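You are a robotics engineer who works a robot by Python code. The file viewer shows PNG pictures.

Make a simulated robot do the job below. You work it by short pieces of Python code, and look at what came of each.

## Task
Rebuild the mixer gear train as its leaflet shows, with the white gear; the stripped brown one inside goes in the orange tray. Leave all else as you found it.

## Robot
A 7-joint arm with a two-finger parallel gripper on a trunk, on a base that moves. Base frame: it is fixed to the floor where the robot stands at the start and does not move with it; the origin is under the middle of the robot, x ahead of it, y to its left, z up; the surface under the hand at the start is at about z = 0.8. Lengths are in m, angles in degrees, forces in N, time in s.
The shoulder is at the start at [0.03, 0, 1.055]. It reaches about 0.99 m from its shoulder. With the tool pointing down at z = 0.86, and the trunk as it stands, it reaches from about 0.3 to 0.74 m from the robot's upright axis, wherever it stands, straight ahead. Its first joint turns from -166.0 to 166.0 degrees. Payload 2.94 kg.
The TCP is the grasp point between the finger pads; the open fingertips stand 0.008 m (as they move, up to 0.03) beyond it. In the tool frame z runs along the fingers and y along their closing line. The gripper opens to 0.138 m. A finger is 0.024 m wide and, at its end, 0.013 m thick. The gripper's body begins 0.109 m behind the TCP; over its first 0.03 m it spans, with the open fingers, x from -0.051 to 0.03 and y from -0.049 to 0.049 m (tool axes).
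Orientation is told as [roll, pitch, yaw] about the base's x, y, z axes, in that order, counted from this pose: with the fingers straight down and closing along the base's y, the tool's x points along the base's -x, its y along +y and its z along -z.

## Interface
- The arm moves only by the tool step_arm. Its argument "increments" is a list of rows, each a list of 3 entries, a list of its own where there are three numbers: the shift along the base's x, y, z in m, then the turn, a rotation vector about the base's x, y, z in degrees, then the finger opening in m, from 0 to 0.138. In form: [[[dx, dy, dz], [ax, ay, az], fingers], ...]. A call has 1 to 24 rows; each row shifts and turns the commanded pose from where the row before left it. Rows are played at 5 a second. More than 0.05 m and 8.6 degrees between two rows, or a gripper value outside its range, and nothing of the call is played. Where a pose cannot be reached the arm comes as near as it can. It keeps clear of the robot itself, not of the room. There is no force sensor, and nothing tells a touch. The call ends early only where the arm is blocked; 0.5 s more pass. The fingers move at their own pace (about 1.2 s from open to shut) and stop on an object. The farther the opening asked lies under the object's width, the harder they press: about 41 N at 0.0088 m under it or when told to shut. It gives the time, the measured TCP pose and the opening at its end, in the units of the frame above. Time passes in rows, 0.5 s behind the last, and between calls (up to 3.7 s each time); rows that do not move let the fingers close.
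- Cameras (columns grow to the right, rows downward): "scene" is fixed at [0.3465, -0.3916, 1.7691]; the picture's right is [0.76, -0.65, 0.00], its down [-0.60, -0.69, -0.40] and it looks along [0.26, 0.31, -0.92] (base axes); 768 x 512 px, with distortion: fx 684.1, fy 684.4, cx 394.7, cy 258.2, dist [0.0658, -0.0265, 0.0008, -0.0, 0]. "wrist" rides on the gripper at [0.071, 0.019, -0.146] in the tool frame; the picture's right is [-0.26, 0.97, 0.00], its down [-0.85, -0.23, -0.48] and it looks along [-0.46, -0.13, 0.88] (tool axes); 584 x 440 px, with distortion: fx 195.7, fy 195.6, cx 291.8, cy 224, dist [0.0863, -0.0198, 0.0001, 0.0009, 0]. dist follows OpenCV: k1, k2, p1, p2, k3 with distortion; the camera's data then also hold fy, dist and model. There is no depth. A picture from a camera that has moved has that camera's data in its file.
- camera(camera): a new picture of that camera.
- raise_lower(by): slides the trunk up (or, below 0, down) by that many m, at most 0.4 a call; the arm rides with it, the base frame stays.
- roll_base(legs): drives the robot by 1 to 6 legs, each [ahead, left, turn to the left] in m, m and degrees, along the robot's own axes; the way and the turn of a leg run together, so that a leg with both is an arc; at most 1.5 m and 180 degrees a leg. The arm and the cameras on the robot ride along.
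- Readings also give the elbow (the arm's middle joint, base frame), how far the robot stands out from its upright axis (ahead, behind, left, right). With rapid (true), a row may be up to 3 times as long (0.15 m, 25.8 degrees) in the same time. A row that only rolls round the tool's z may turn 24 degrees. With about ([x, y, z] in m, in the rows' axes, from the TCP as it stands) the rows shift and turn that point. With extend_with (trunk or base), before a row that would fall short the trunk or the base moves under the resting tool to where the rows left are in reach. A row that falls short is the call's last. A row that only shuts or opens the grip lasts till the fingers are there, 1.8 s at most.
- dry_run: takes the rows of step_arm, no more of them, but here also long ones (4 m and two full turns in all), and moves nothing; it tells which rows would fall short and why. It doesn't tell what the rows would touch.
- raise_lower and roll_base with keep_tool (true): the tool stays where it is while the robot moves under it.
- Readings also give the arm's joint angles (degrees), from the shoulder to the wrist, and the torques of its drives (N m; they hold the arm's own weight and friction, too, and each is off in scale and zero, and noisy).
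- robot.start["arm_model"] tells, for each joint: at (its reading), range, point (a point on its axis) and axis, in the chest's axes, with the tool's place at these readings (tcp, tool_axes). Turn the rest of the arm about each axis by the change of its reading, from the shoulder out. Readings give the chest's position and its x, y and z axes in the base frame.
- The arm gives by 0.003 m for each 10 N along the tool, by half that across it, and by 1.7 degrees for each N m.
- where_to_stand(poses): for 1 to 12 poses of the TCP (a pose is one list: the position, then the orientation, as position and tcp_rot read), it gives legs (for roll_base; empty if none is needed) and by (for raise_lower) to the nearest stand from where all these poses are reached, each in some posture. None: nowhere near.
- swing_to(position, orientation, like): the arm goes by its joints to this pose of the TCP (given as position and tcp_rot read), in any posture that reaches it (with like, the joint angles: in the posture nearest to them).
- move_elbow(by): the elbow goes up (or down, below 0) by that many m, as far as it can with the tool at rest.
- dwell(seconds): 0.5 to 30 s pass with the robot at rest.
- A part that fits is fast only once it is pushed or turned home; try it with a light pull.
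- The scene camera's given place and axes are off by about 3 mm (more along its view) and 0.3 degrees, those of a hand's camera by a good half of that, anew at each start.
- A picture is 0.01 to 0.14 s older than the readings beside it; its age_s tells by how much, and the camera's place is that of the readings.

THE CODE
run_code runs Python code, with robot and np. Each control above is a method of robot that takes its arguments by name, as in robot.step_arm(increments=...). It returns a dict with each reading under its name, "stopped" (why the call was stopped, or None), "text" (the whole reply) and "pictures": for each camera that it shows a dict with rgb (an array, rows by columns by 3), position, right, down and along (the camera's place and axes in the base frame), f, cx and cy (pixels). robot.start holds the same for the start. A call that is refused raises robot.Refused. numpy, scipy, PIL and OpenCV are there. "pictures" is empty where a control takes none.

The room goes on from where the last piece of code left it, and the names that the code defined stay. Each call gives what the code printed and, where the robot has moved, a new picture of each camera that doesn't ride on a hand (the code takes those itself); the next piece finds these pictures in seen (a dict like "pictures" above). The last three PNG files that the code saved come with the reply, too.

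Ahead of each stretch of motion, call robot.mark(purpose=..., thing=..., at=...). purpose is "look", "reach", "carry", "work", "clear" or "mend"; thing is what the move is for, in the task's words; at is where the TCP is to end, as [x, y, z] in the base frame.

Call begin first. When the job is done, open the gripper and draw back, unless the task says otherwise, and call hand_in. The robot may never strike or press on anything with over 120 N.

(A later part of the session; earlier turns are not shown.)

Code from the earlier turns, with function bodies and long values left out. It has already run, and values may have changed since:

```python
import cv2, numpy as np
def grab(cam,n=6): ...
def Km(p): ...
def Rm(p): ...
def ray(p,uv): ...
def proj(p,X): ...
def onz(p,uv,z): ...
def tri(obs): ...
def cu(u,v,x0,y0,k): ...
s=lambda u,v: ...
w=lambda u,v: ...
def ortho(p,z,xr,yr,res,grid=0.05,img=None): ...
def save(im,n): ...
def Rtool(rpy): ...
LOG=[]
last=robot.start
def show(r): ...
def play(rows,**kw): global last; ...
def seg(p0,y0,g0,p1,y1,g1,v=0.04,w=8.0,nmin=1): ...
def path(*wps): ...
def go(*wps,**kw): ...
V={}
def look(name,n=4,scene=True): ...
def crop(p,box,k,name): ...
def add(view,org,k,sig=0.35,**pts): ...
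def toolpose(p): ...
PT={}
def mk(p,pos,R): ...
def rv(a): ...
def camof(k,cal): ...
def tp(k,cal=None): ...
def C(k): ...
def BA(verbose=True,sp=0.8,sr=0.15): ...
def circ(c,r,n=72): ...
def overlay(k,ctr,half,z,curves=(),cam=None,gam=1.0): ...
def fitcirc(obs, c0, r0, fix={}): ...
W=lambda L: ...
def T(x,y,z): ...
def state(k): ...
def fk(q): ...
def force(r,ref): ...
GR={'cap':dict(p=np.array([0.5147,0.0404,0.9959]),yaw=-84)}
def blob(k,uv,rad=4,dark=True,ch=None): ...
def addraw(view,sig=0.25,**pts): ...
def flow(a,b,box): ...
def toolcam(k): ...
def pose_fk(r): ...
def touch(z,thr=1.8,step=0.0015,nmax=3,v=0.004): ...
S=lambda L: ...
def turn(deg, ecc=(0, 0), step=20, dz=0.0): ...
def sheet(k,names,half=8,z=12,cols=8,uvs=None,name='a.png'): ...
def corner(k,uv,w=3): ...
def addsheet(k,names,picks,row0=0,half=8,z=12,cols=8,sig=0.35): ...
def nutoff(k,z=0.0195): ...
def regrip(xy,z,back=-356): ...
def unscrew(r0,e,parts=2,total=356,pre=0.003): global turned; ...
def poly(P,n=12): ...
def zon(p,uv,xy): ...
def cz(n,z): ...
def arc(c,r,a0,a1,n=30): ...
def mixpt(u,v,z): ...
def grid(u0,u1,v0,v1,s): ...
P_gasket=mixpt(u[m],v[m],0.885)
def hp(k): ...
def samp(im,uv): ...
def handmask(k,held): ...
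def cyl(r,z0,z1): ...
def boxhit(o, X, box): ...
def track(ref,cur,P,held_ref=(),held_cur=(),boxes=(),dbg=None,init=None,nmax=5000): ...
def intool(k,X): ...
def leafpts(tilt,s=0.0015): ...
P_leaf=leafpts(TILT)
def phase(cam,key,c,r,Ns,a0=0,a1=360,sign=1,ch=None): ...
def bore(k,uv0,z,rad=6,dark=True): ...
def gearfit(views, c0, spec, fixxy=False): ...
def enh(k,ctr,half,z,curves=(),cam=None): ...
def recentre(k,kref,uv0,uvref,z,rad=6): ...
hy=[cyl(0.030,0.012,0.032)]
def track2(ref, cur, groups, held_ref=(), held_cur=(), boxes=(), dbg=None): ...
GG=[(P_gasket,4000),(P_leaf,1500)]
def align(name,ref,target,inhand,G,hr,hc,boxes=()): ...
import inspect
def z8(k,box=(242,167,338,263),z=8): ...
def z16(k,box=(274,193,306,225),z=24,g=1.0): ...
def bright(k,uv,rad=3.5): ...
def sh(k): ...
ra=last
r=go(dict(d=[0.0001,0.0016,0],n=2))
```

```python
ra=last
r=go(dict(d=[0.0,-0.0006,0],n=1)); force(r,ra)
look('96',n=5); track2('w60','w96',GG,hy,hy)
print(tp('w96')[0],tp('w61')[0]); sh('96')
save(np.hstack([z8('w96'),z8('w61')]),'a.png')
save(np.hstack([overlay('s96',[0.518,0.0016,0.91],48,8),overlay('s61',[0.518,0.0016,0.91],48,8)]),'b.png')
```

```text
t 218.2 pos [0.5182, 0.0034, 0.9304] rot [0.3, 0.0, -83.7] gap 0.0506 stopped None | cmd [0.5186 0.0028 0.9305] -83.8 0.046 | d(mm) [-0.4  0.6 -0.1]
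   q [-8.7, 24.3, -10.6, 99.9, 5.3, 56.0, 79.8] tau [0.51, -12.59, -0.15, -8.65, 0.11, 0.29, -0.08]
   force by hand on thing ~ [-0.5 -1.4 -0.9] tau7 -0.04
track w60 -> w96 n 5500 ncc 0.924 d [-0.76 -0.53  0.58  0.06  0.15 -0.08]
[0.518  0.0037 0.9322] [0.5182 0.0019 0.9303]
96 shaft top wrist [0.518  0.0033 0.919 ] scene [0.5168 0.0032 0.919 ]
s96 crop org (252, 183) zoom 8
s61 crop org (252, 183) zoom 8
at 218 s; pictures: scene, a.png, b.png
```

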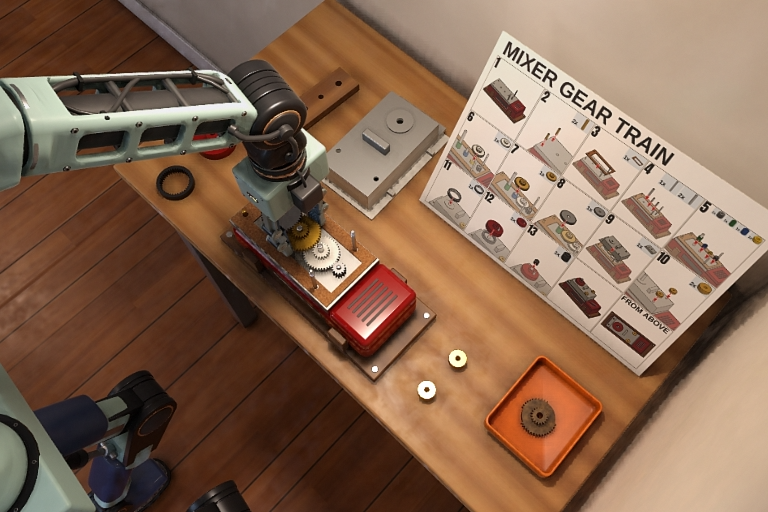

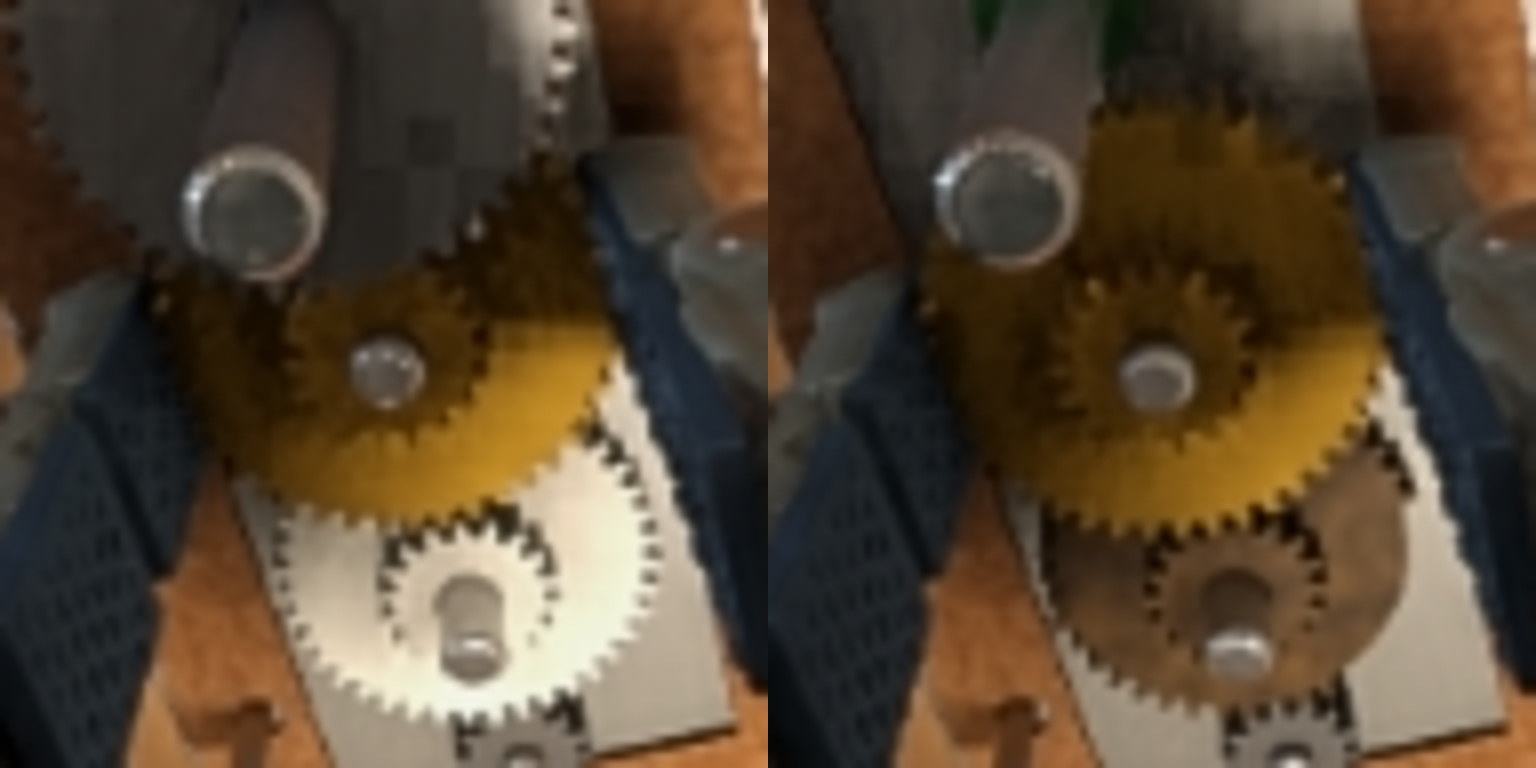

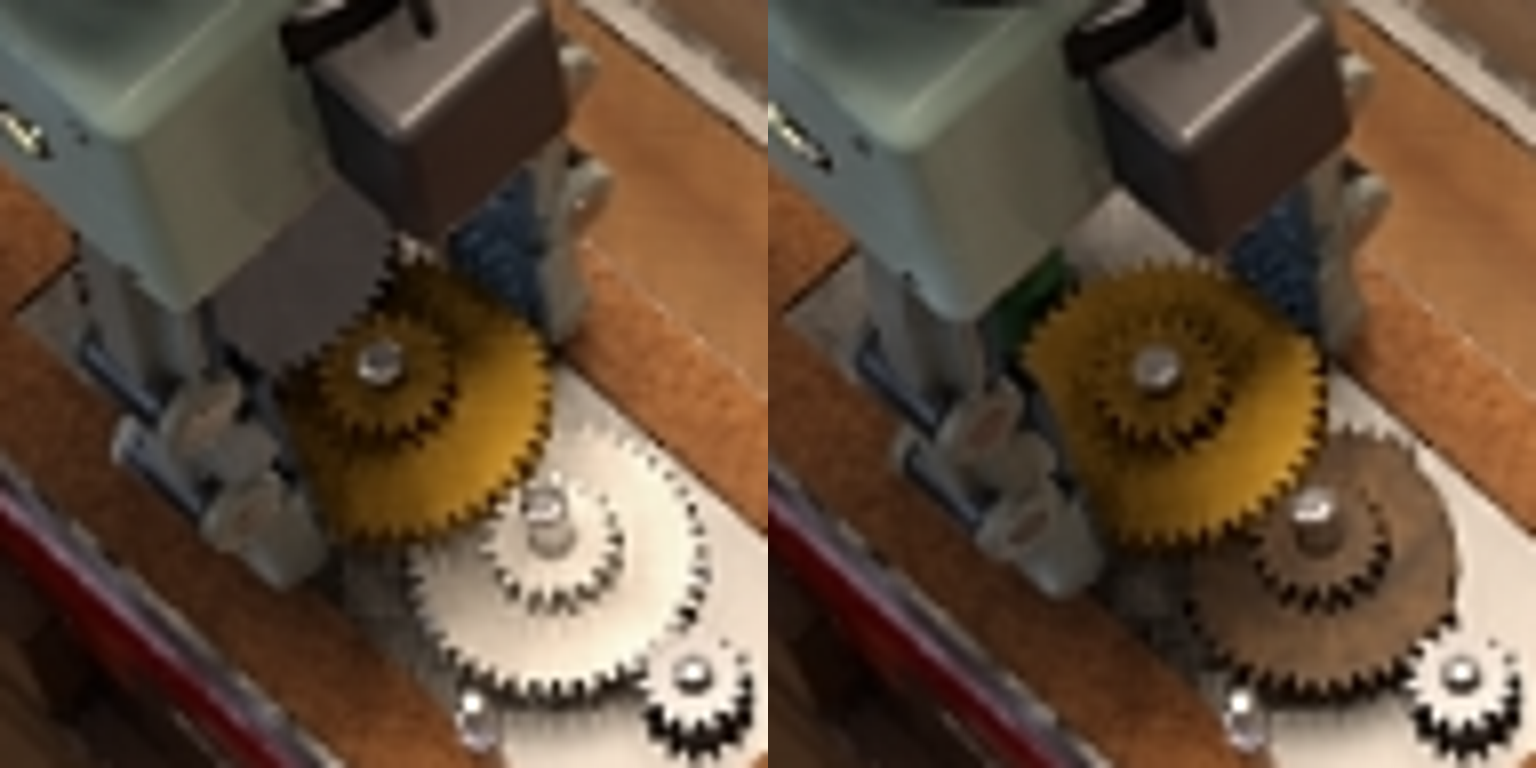

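```python
ra=last
r=go(dict(d=[0.0002,-0.0007,0],n=1),dict(d=[0,0,0],n=1)); force(r,ra)
look('97',n=5); track2('w60','w97',GG,hy,hy)
print(tp('w97')[0],tp('w61')[0]); sh('97')
save(np.hstack([z8('w97'),z8('w61')]),'a.png')
save(np.hstack([overlay('s97',[0.518,0.0016,0.91],48,8),overlay('s61',[0.518,0.0016,0.91],48,8)]),'b.png')
```

```text
t 218.7 pos [0.5181, 0.0029, 0.9304] rot [0.1, 0.3, -83.7] gap 0.0506 stopped None | cmd [0.5188 0.0021 0.9305] -83.8 0.046 | d(mm) [-0.7  0.8 -0.1]
   q [-8.4, 24.4, -10.5, 99.8, 5.5, 56.1, 79.5] tau [0.74, -12.43, -0.61, -9.98, -0.2, 0.05, -0.06]
   force by hand on thing ~ [ 2.6 -0.7 -0.5] tau7 0.02
track w60 -> w97 n 5500 ncc 0.926 d [ 0.12 -0.29  1.25 -0.02  0.06  0.07]
[0.5179 0.0032 0.9321] [0.5182 0.0019 0.9303]
97 shaft top wrist [0.518  0.0032 0.919 ] scene [0.5171 0.0029 0.919 ]
s97 crop org (252, 183) zoom 8
s61 crop org (252, 183) zoom 8
at 219 s; pictures: scene, a.png, b.png
```

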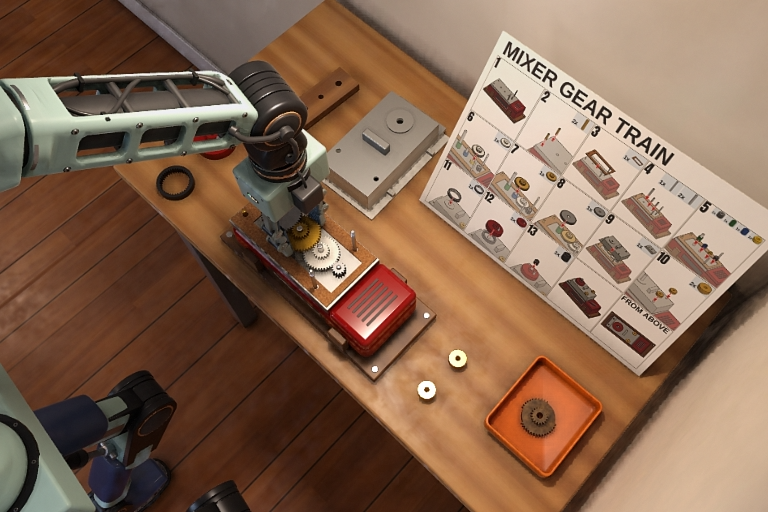

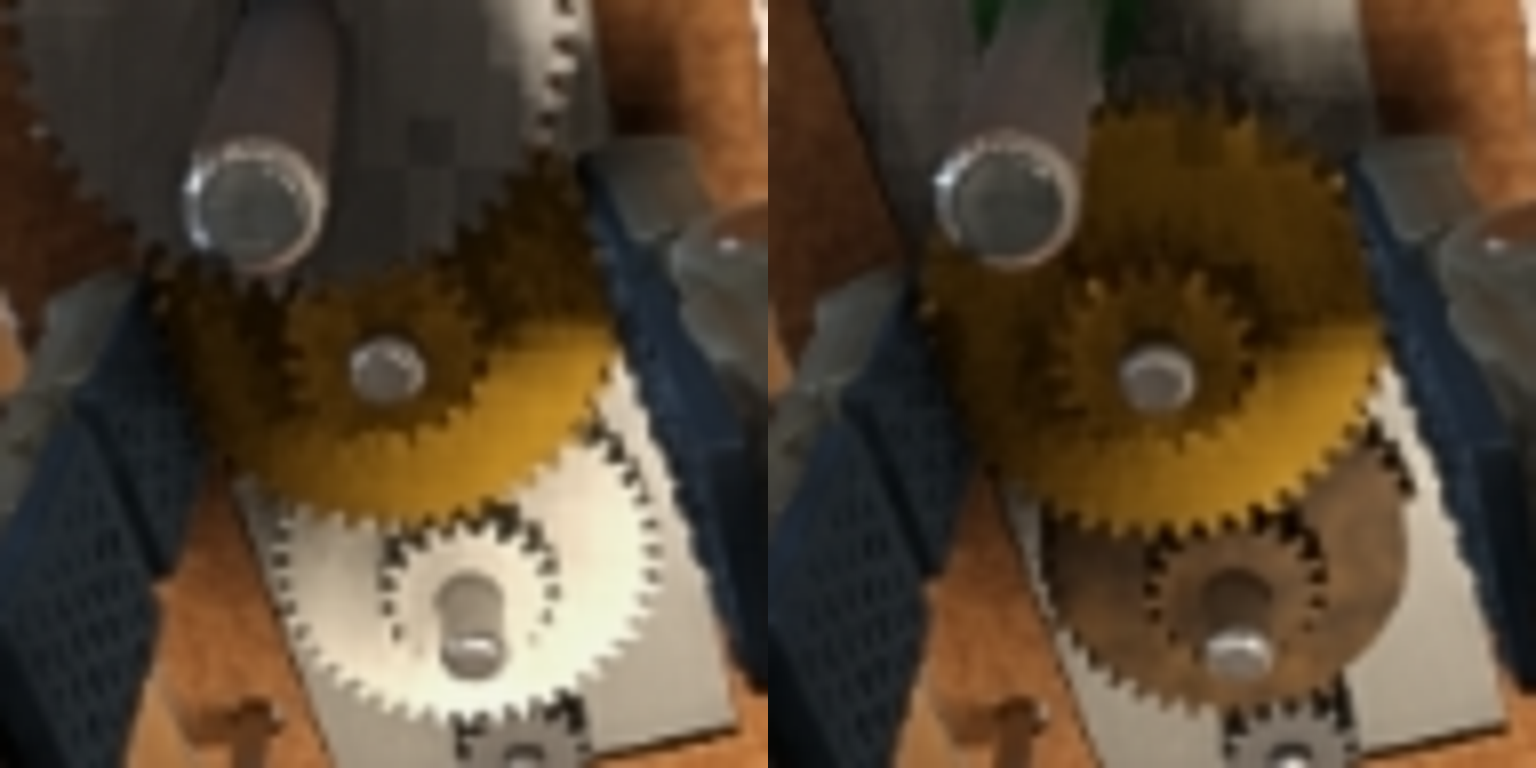

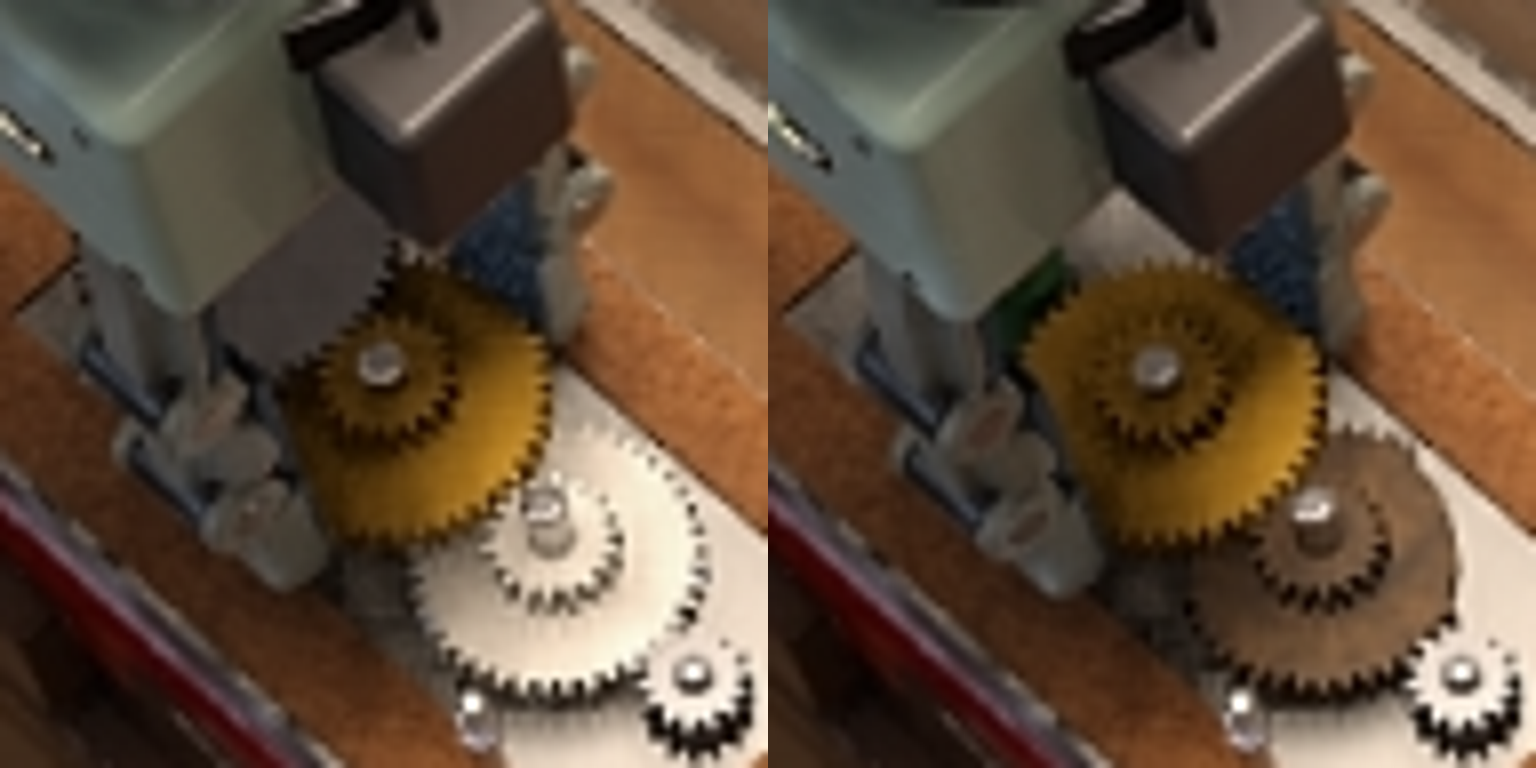

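```python
go(dict(d=[0.0001,-0.0006,0],n=1),dict(d=[0,0,0],n=1),dict(g=0.066))
robot.mark(purpose='reach',thing='cover',at=[0.712,0.068,0.8865])
go(dict(p=[0.5195,0.0012,0.97],v=0.02),dict(p=[0.55,0.004,0.995]),dict(p=[0.63,0.03,0.985],g=0.04,yaw=-81),dict(p=[0.70,0.063,0.935],g=0.034),dict(p=[0.712,0.068,0.91],v=0.02))
look('98',n=5)
save(np.hstack([overlay('s98',[0.518,0.0016,0.91],64,6),overlay('s53',[0.518,0.0016,0.91],64,6)]),'b.png')
def z4(k,box=(194,110,386,302),z=4): return z8(k,box,z)
save(np.hstack([z4('w98'),z4('w52')]),'a.png')
for k in ['w50','w51','w52']: print(k,V[k]['cmd'],V[k]['gap']); state(k)
```

```text
t 219.6 pos [0.5183, 0.0003, 0.9306] rot [-0.1, -0.1, -83.7] gap 0.0652 stopped None | cmd [0.5189 0.0015 0.9305] -83.8 0.066 | d(mm) [-0.6 -1.2  0.1]
   q [-8.6, 24.7, -10.6, 99.6, 5.2, 56.4, 79.7] tau [0.06, -13.82, -0.72, -11.37, 0.06, -0.03, 0.01]
t 222.3 pos [0.7118, 0.0656, 0.9091] rot [0.0, -0.2, -80.9] gap 0.0334 stopped None | cmd [0.712 0.068 0.91 ] -81.0 0.034 | d(mm) [-0.2 -2.4 -0.9]
   q [-7.7, 61.8, -6.9, 36.2, 5.9, 82.2, 84.6] tau [0.45, -21.4, -0.31, -11.94, 0.17, -0.1, -0.13]
s98 crop org (236, 167) zoom 6
s53 crop org (236, 167) zoom 6
w50 {'p': array([0.712, 0.068, 0.898]), 'yaw': -80.99999999999999, 'g': 0.0} 0.0134
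w50 tcp [0.7126 0.0689 0.896 ] rot [ -0.23   0.02 -80.97] -cmd [ 0.6  0.9 -2. ] gap 0.0134
w51 {'p': array([0.712 , 0.068 , 0.8842]), 'yaw': -80.99999999999999, 'g': 0.0} 0.0134
w51 tcp [0.7125 0.0691 0.8849] rot [ -0.13   0.07 -81.07] -cmd [0.5 1.1 0.7] gap 0.0134
w52 {'p': array([0.712 , 0.068 , 0.8842]), 'yaw': -80.99999999999999, 'g': 0.032} 0.0326
w52 tcp [0.7108 0.0683 0.8866] rot [ -0.09   0.01 -81.11] -cmd [-1.2  0.3  2.4] gap 0.0326
at 222 s; pictures: scene, b.png, a.png
```

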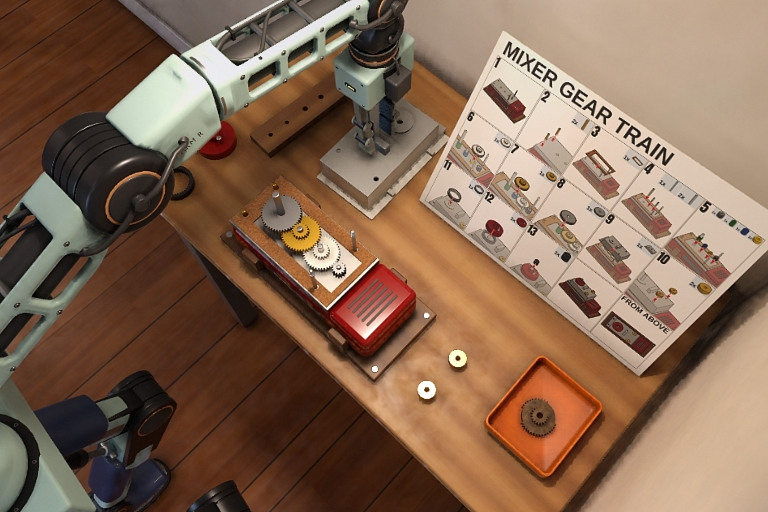

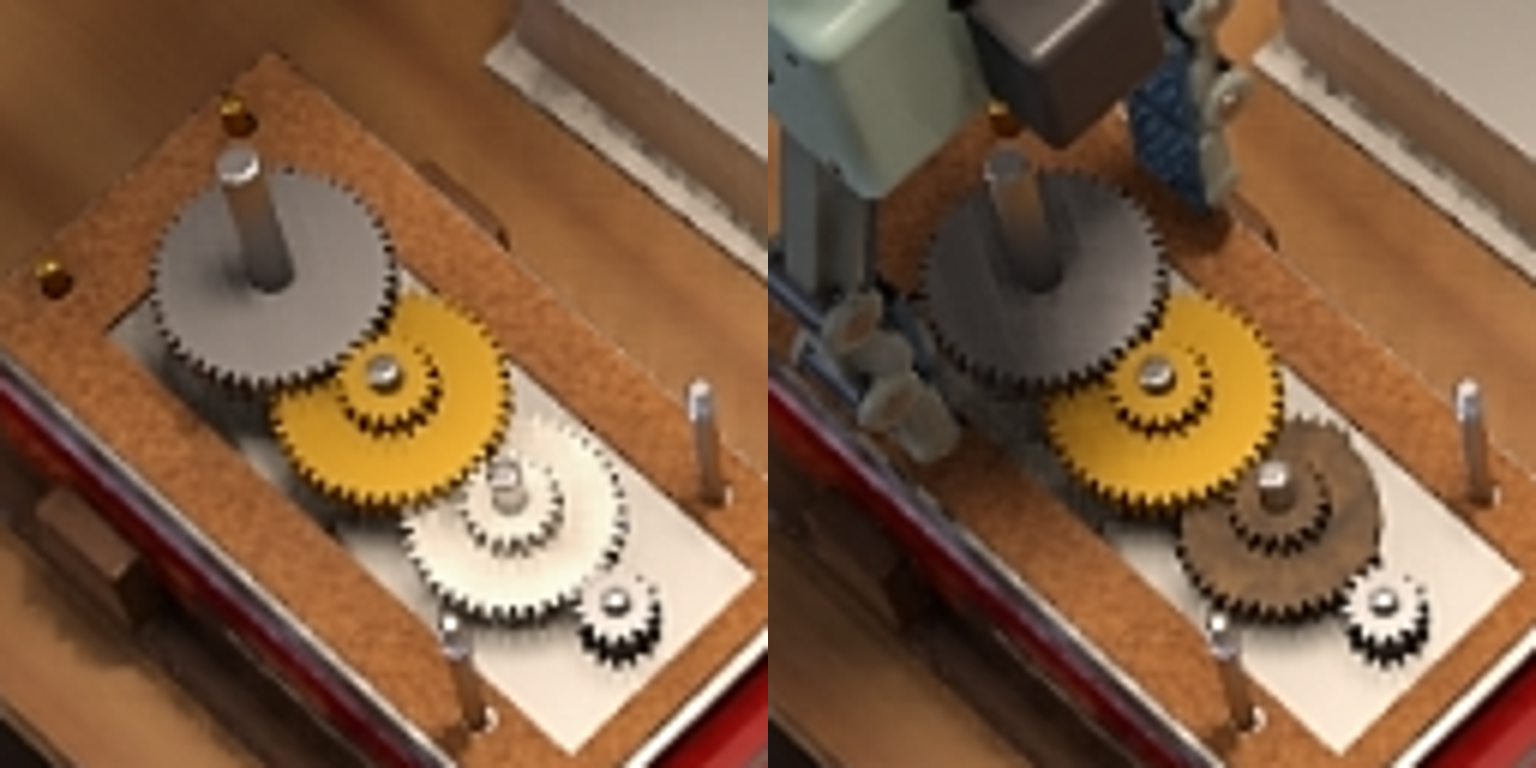

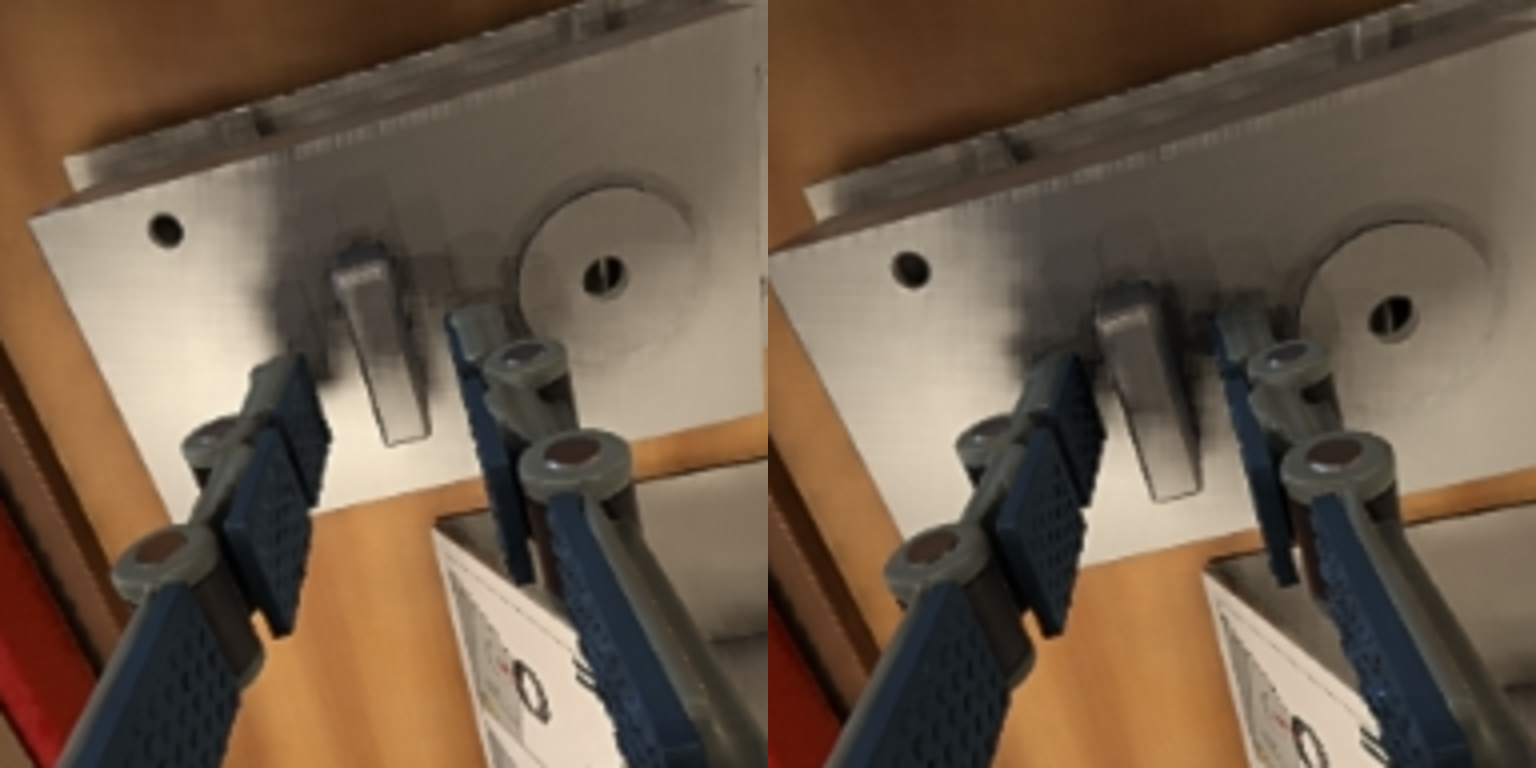

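```python
save(np.hstack([z4('w51'),z4('w49')]),'a.png')
def covh(k,uvA,uvB,z):
    a=blob(k,uvA,6); b=blob(k,uvB,7); A=onz(toolcam(k),a,z); B=onz(toolcam(k),b,z-0.004)
    d=B-A; print(k,'stud hole',A,'shaft hole',B,'dist',np.linalg.norm(d[:2]).round(4),'ang',np.degrees(np.arctan2(d[0],d[1])).round(2),a.round(1),b.round(1)); return A,B
print(pose_fk(last))
covh('w98',cu(166,231,194,110,4),cu(604,276,194,110,4),0.0555)
covh('w52',cu(910-768,270,194,110,4),cu(1393-768,318,194,110,4),0.0325)
covh('w51',cu(910-768,270,194,110,4),cu(1393-768,318,194,110,4),0.0315)
covh('w50',cu(910-768,270,194,110,4),cu(1393-768,318,194,110,4),0.0315)
covh('w49',cu(910-768,270,194,110,4),cu(1393-768,318,194,110,4),0.0315)
covh('w44',cu(910-768,270,194,110,4),cu(1393-768,318,194,110,4),0.0315)
```

```text
[0.7118 0.0652 0.9097]
w98 stud hole [ 0.0431 -0.0446  0.0555] shaft hole [0.0043 0.0582 0.0515] dist 0.1099 ang -20.68 [235.1 167.1] [344.5 178.5]
w52 stud hole [ 0.0394 -0.0455  0.0325] shaft hole [0.0019 0.0568 0.0285] dist 0.109 ang -20.11 [229.5 177. ] [349.4 188.3]
w51 stud hole [ 0.0396 -0.0453  0.0315] shaft hole [0.0018 0.0574 0.0275] dist 0.1095 ang -20.18 [229.3 177.1] [350.4 188.6]
w50 stud hole [ 0.0395 -0.0455  0.0315] shaft hole [0.0018 0.0575 0.0275] dist 0.1097 ang -20.13 [229.2 177.2] [350.5 188.6]
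w49 stud hole [ 0.0395 -0.0455  0.0315] shaft hole [-0.0019  0.0588  0.0275] dist 0.1122 ang -21.64 [229.2 177.2] [352.4 191.9]
w44 stud hole [ 0.0396 -0.045   0.0315] shaft hole [0.0014 0.0578 0.0275] dist 0.1096 ang -20.39 [229.7 177. ] [350.8 188.9]
at 222 s; pictures: a.png
```

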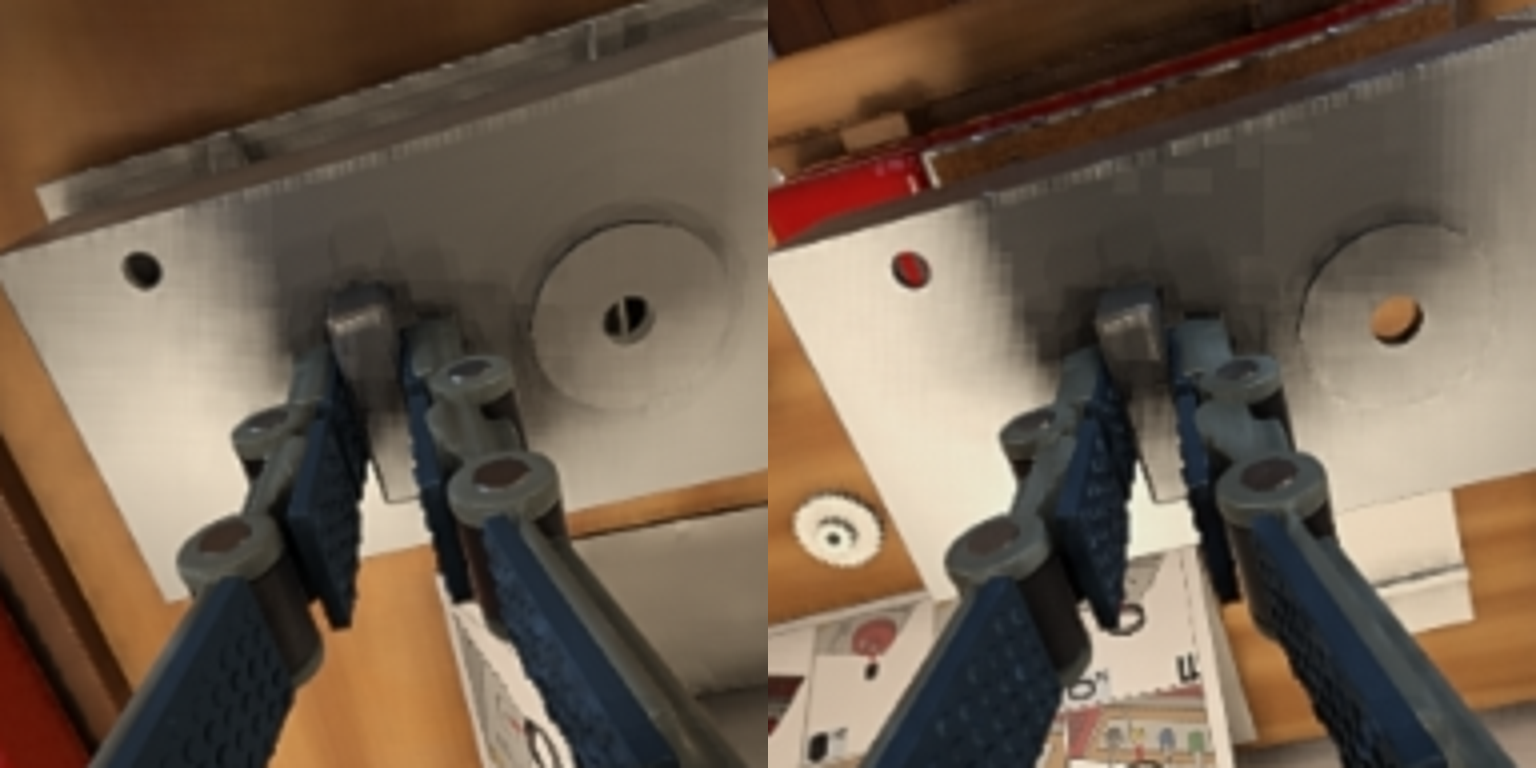

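```python
go(dict(p=[0.712,0.0692,0.8872],g=0.026,v=0.01))
look('99',n=5,scene=False); print(pose_fk(last))
A,B=covh('w99',cu(910-768,270,194,110,4),cu(1393-768,318,194,110,4),0.033)
save(np.hstack([z4('w99'),z4('w52')]),'a.png')
```

```text
t 223.2 pos [0.7102, 0.067, 0.8867] rot [0.0, -0.2, -80.9] gap 0.0256 stopped None | cmd [0.712  0.0692 0.8872] -81.0 0.026 | d(mm) [-1.8 -2.2 -0.5]
   q [-8.0, 62.2, -6.9, 39.1, 6.0, 79.0, 84.6] tau [0.45, -21.38, -0.53, -12.1, 0.1, -0.05, -0.15]
[0.7108 0.0669 0.8872]
w99 stud hole [ 0.0409 -0.0441  0.033 ] shaft hole [0.0027 0.0583 0.029 ] dist 0.1092 ang -20.47 [230.5 174.9] [350.8 186.9]
at 223 s; pictures: scene, a.png
```

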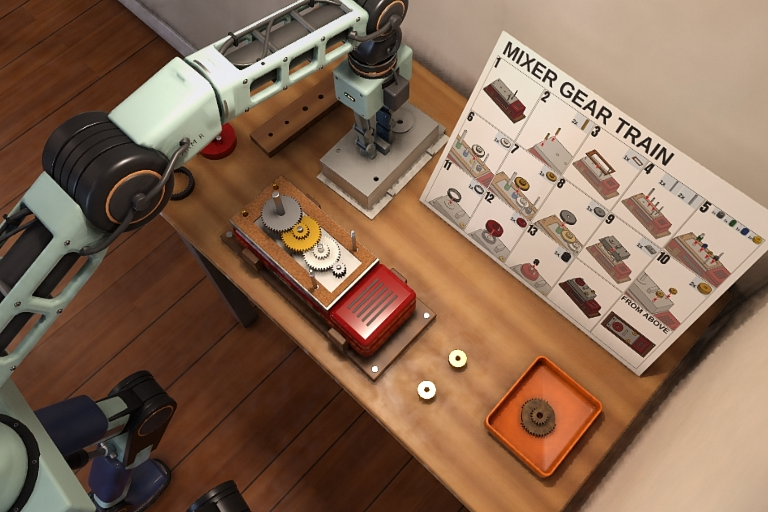

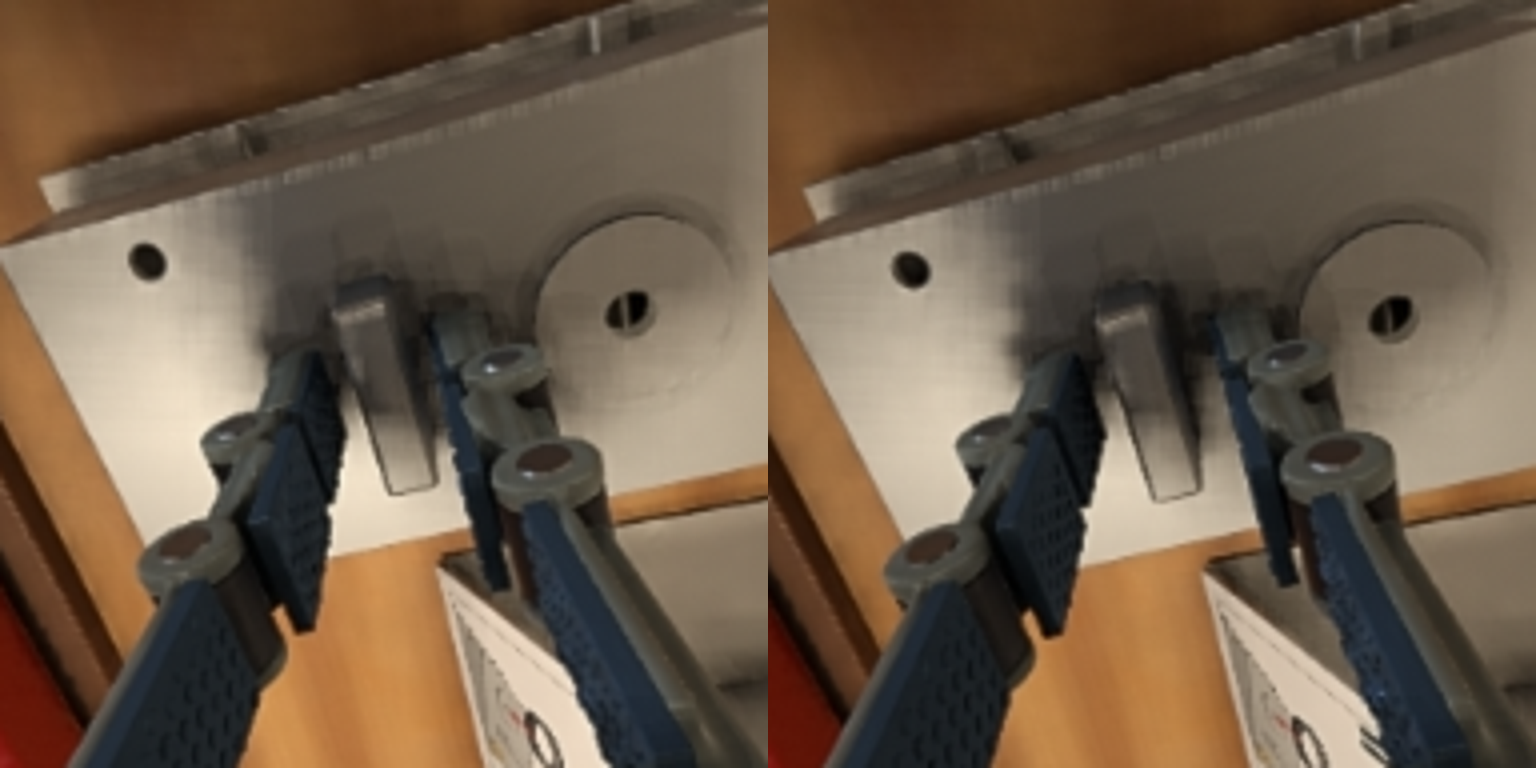

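```python
go(dict(d=[0.0007,0.0010,-0.0005],g=0.02),dict(g=0.0))
look('100',n=5,scene=False); print(pose_fk(last))
A,B=covh('w100',cu(910-768,270,194,110,4),cu(1393-768,318,194,110,4),0.033)
save(np.hstack([z4('w100'),z4('w51')]),'a.png')
for i,(c,r) in enumerate(LOG):
    if c['g']==0 and abs(r['finger_gap']-0.0134)<0.001: print(i,c['p'].round(4),round(c['yaw'],1),r['position'])
print({k:v for k,v in PT.items()})
```

```text
t 223.9 pos [0.7105, 0.068, 0.8868] rot [0.1, -0.2, -81.0] gap 0.0132 stopped None | cmd [0.7127 0.0702 0.8867] -81.0 0.0 | d(mm) [-2.2 -2.2  0.1]
   q [-8.1, 62.3, -6.9, 39.0, 6.0, 79.0, 84.7] tau [-0.01, -21.51, 0.08, -11.57, 0.37, -0.1, -0.12]
[0.7109 0.0682 0.8867]
w100 stud hole [ 0.0396 -0.0454  0.033 ] shaft hole [0.0016 0.0573 0.029 ] dist 0.1094 ang -20.31 [229.7 176.6] [349.8 188.3]
86 [ 0.5214 -0.0188  0.9625] 6.2 [0.5208, -0.0179, 0.9606]
87 [ 0.5214 -0.0188  0.9675] 6.2 [0.5197, -0.0176, 0.9655]
88 [ 0.5218 -0.0178  0.9805] 6.2 [0.5215, -0.0167, 0.9794]
89 [ 0.5218 -0.0178  0.9985] 6.2 [0.5222, -0.0167, 0.9987]
90 [ 0.5218 -0.0178  1.0095] 6.2 [0.5221, -0.018, 1.0092]
91 [ 0.5218 -0.0178  1.0655] 6.2 [0.5214, -0.0178, 1.0633]
92 [0.712 0.068 0.898] -81.0 [0.7124, 0.0687, 0.8959]
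93 [0.712  0.068  0.8872] -81.0 [0.7122, 0.0682, 0.8865]
94 [0.712  0.068  0.8857] -81.0 [0.7095, 0.0687, 0.885]
95 [0.712  0.068  0.8842] -81.0 [0.71, 0.0688, 0.8849]
160 [0.7127 0.0702 0.8867] -81.0 [0.7105, 0.068, 0.8868]
{'matNL': array([0.6189, 0.114 , 0.8008]), 'matNR': array([ 0.6366, -0.0047,  0.8028]), 'matFL': array([0.816 , 0.1446, 0.8019]), 'matFR': array([0.8342, 0.0264, 0.8019]), 'leafBL': array([ 0.7168, -0.0272,  0.8032]), 'h2': array([0.6424, 0.2201, 0.8149]), 'nutF': array([ 0.5637, -0.0582,  0.9445]), 'nutN': array([ 0.4861, -0.0666,  0.9443]), 'covFR': array([ 0.5775, -0.0888,  0.9303]), 'covNR': array([ 0.4789, -0.099 ,  0.9294]), 'scrNL': array([0.4503, 0.1142, 0.8148]), 'pin': array([0.5157, 0.0236, 0.9607]), 'cap': array([0.5143, 0.04  , 0.9776]), 'hNR': array([ 0.4977, -0.0251,  0.9504]), 'hFR': array([ 0.5447, -0.0197,  0.9468]), 'hFL': array([ 0.5437, -0.0088,  0.9475]), 'hNL': array([ 0.4969, -0.0142,  0.9493]), 'white': array([ 0.6846, -0.2401,  0.8134]), 'h1': array([0.6075, 0.2183, 0.8148]), 'covNL': array([0.4614, 0.0721, 0.9282]), 'scrNR': array([ 0.4841, -0.1943,  0.8148]), 'h3': array([0.6822, 0.222 , 0.815 ]), 'h4': array([0.7171, 0.2237, 0.8151]), 'h5': array([0.7571, 0.2257, 0.8151]), 'tabNL': array([0.3822, 0.3466, 0.7951]), 'blkNR': array([0.5855, 0.1923, 0.8141]), 'blkNL': array([0.5818, 0.2411, 0.8136]), 'blkNRb': array([0.5843, 0.1927, 0.7991]), 'shaft': array([0.514 , 0.0404, 0.9696]), 'scrFR': array([ 0.5934, -0.1824,  0.8145]), 'scrFL': array([0.5598, 0.1258, 0.8147]), 'gBore': array([0.5141, 0.0399, 0.9162]), 'ySh': array([0.5178, 0.0011, 0.92  ]), 'yBore': array([0.5183, 0.0016, 0.915 ]), 'bSh': array([ 0.5222, -0.0361,  0.92  ]), 'bBore': array([ 0.5227, -0.0363,  0.9067]), 'pSh': array([ 0.5257, -0.07  ,  0.9016]), 'gNL':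 array([0.4799, 0.0697, 0.8854]), 'gFR': array([ 0.5573, -0.0805,  0.8841]), 'stN': array([ 0.486 , -0.0657,  0.9423]), 'dowFt': array([0.5372, 0.0933, 0.8965])}
at 224 s; pictures: scene, a.png
```

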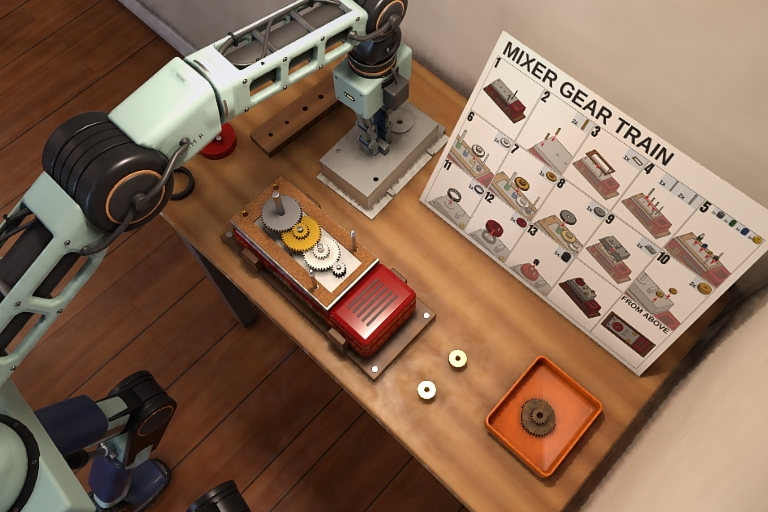

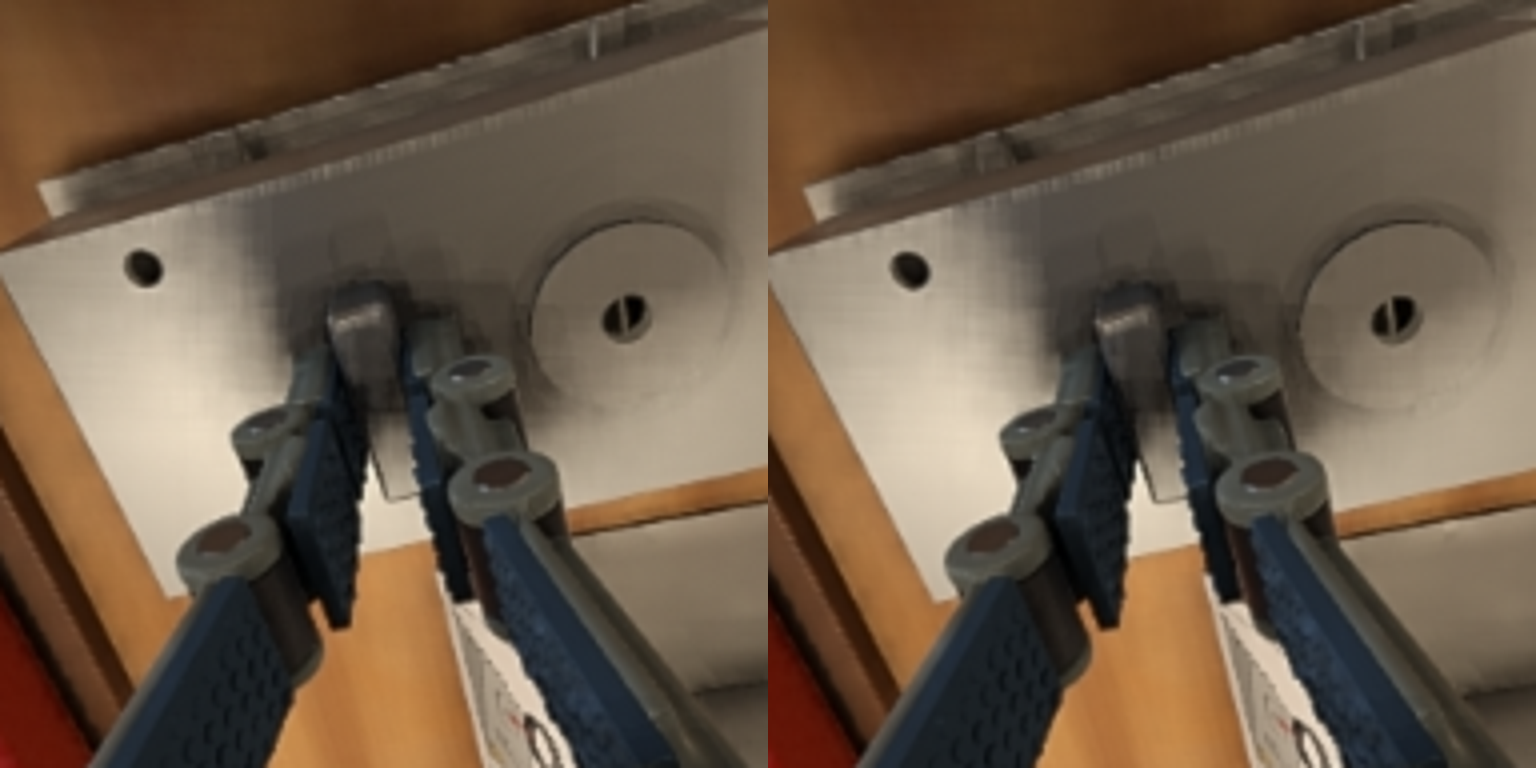

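```python
W=[dict(p=[0.711,0.0702,0.905],v=0.012),dict(p=[0.683,0.07,0.98],v=0.03),dict(p=[0.638,0.055,1.052],yaw=-55,v=0.035),dict(p=[0.575,0.02,1.069],yaw=-20,v=0.035),dict(p=[0.5218,-0.0178,1.066],yaw=6.2,v=0.025),dict(p=[0.5218,-0.0178,1.03],v=0.015)]
rows=path(*W); print(len(rows))
d=robot.dry_run(increments=[[[float(x) for x in a],[float(x) for x in b],float(c)] for a,b,c in rows[:24]]); print(d['text'][:400])
```

```text
21
every row is in reach
at 224 s; pictures: scene
```

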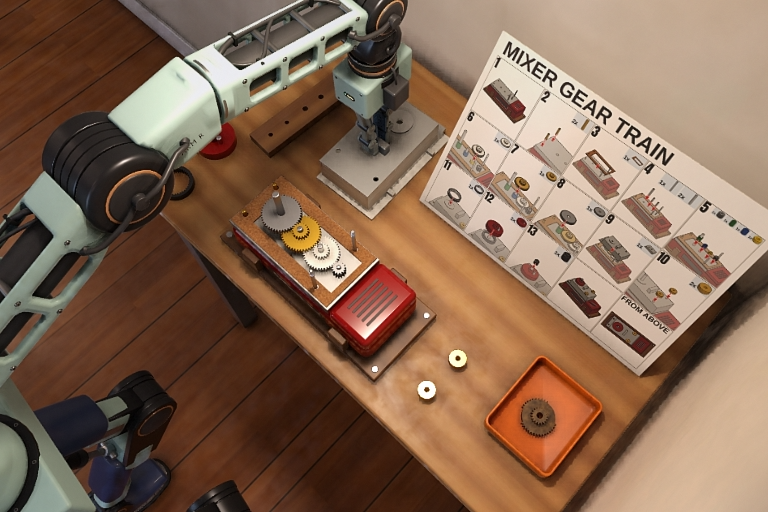

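```python
robot.mark(purpose='carry',thing='cover',at=[0.5218,-0.0178,0.9635])
play(rows)
look('101',n=5)
hc=[np.array([[x,y,z] for x in(-.054,.054) for y in(-.084,.116) for z in(.028,.08)])]
print(state('w101'),state('w48'),state('w49'))
A,B=covh('w101',cu(910-768,270,194,110,4),cu(1393-768,318,194,110,4),0.033)
save(np.hstack([V['w101']['rgb'],V['w48']['rgb'],V['w49']['rgb']]),'a.png')
save(np.hstack([overlay('s101',[0.52,-0.01,0.96],96,4),overlay('s48',[0.52,-0.01,0.96],96,4)]),'b.png')
print(P_gasket.min(0),P_gasket.max(0),P_leaf.min(0),P_leaf.max(0)); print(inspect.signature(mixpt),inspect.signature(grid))
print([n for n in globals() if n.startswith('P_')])
```

```text
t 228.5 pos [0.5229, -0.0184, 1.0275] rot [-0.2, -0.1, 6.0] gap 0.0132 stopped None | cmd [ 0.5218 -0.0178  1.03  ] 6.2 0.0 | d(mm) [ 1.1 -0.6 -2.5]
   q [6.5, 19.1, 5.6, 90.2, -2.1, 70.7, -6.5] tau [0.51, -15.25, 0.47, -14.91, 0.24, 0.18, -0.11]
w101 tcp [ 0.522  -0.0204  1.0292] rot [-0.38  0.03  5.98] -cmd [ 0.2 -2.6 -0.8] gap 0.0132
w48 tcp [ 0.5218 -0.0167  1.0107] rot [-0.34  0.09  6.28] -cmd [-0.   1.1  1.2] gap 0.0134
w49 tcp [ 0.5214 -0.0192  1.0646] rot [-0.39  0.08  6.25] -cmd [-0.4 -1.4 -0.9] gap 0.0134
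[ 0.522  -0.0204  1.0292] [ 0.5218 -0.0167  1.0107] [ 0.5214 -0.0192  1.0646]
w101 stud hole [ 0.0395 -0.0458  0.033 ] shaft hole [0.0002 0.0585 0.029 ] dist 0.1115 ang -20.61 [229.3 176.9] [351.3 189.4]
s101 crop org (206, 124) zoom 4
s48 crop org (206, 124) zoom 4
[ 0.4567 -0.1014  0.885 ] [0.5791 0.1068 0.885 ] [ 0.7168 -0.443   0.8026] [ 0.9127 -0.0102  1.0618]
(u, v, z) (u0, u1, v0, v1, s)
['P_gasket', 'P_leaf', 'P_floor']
at 228 s; pictures: scene, a.png, b.png
```

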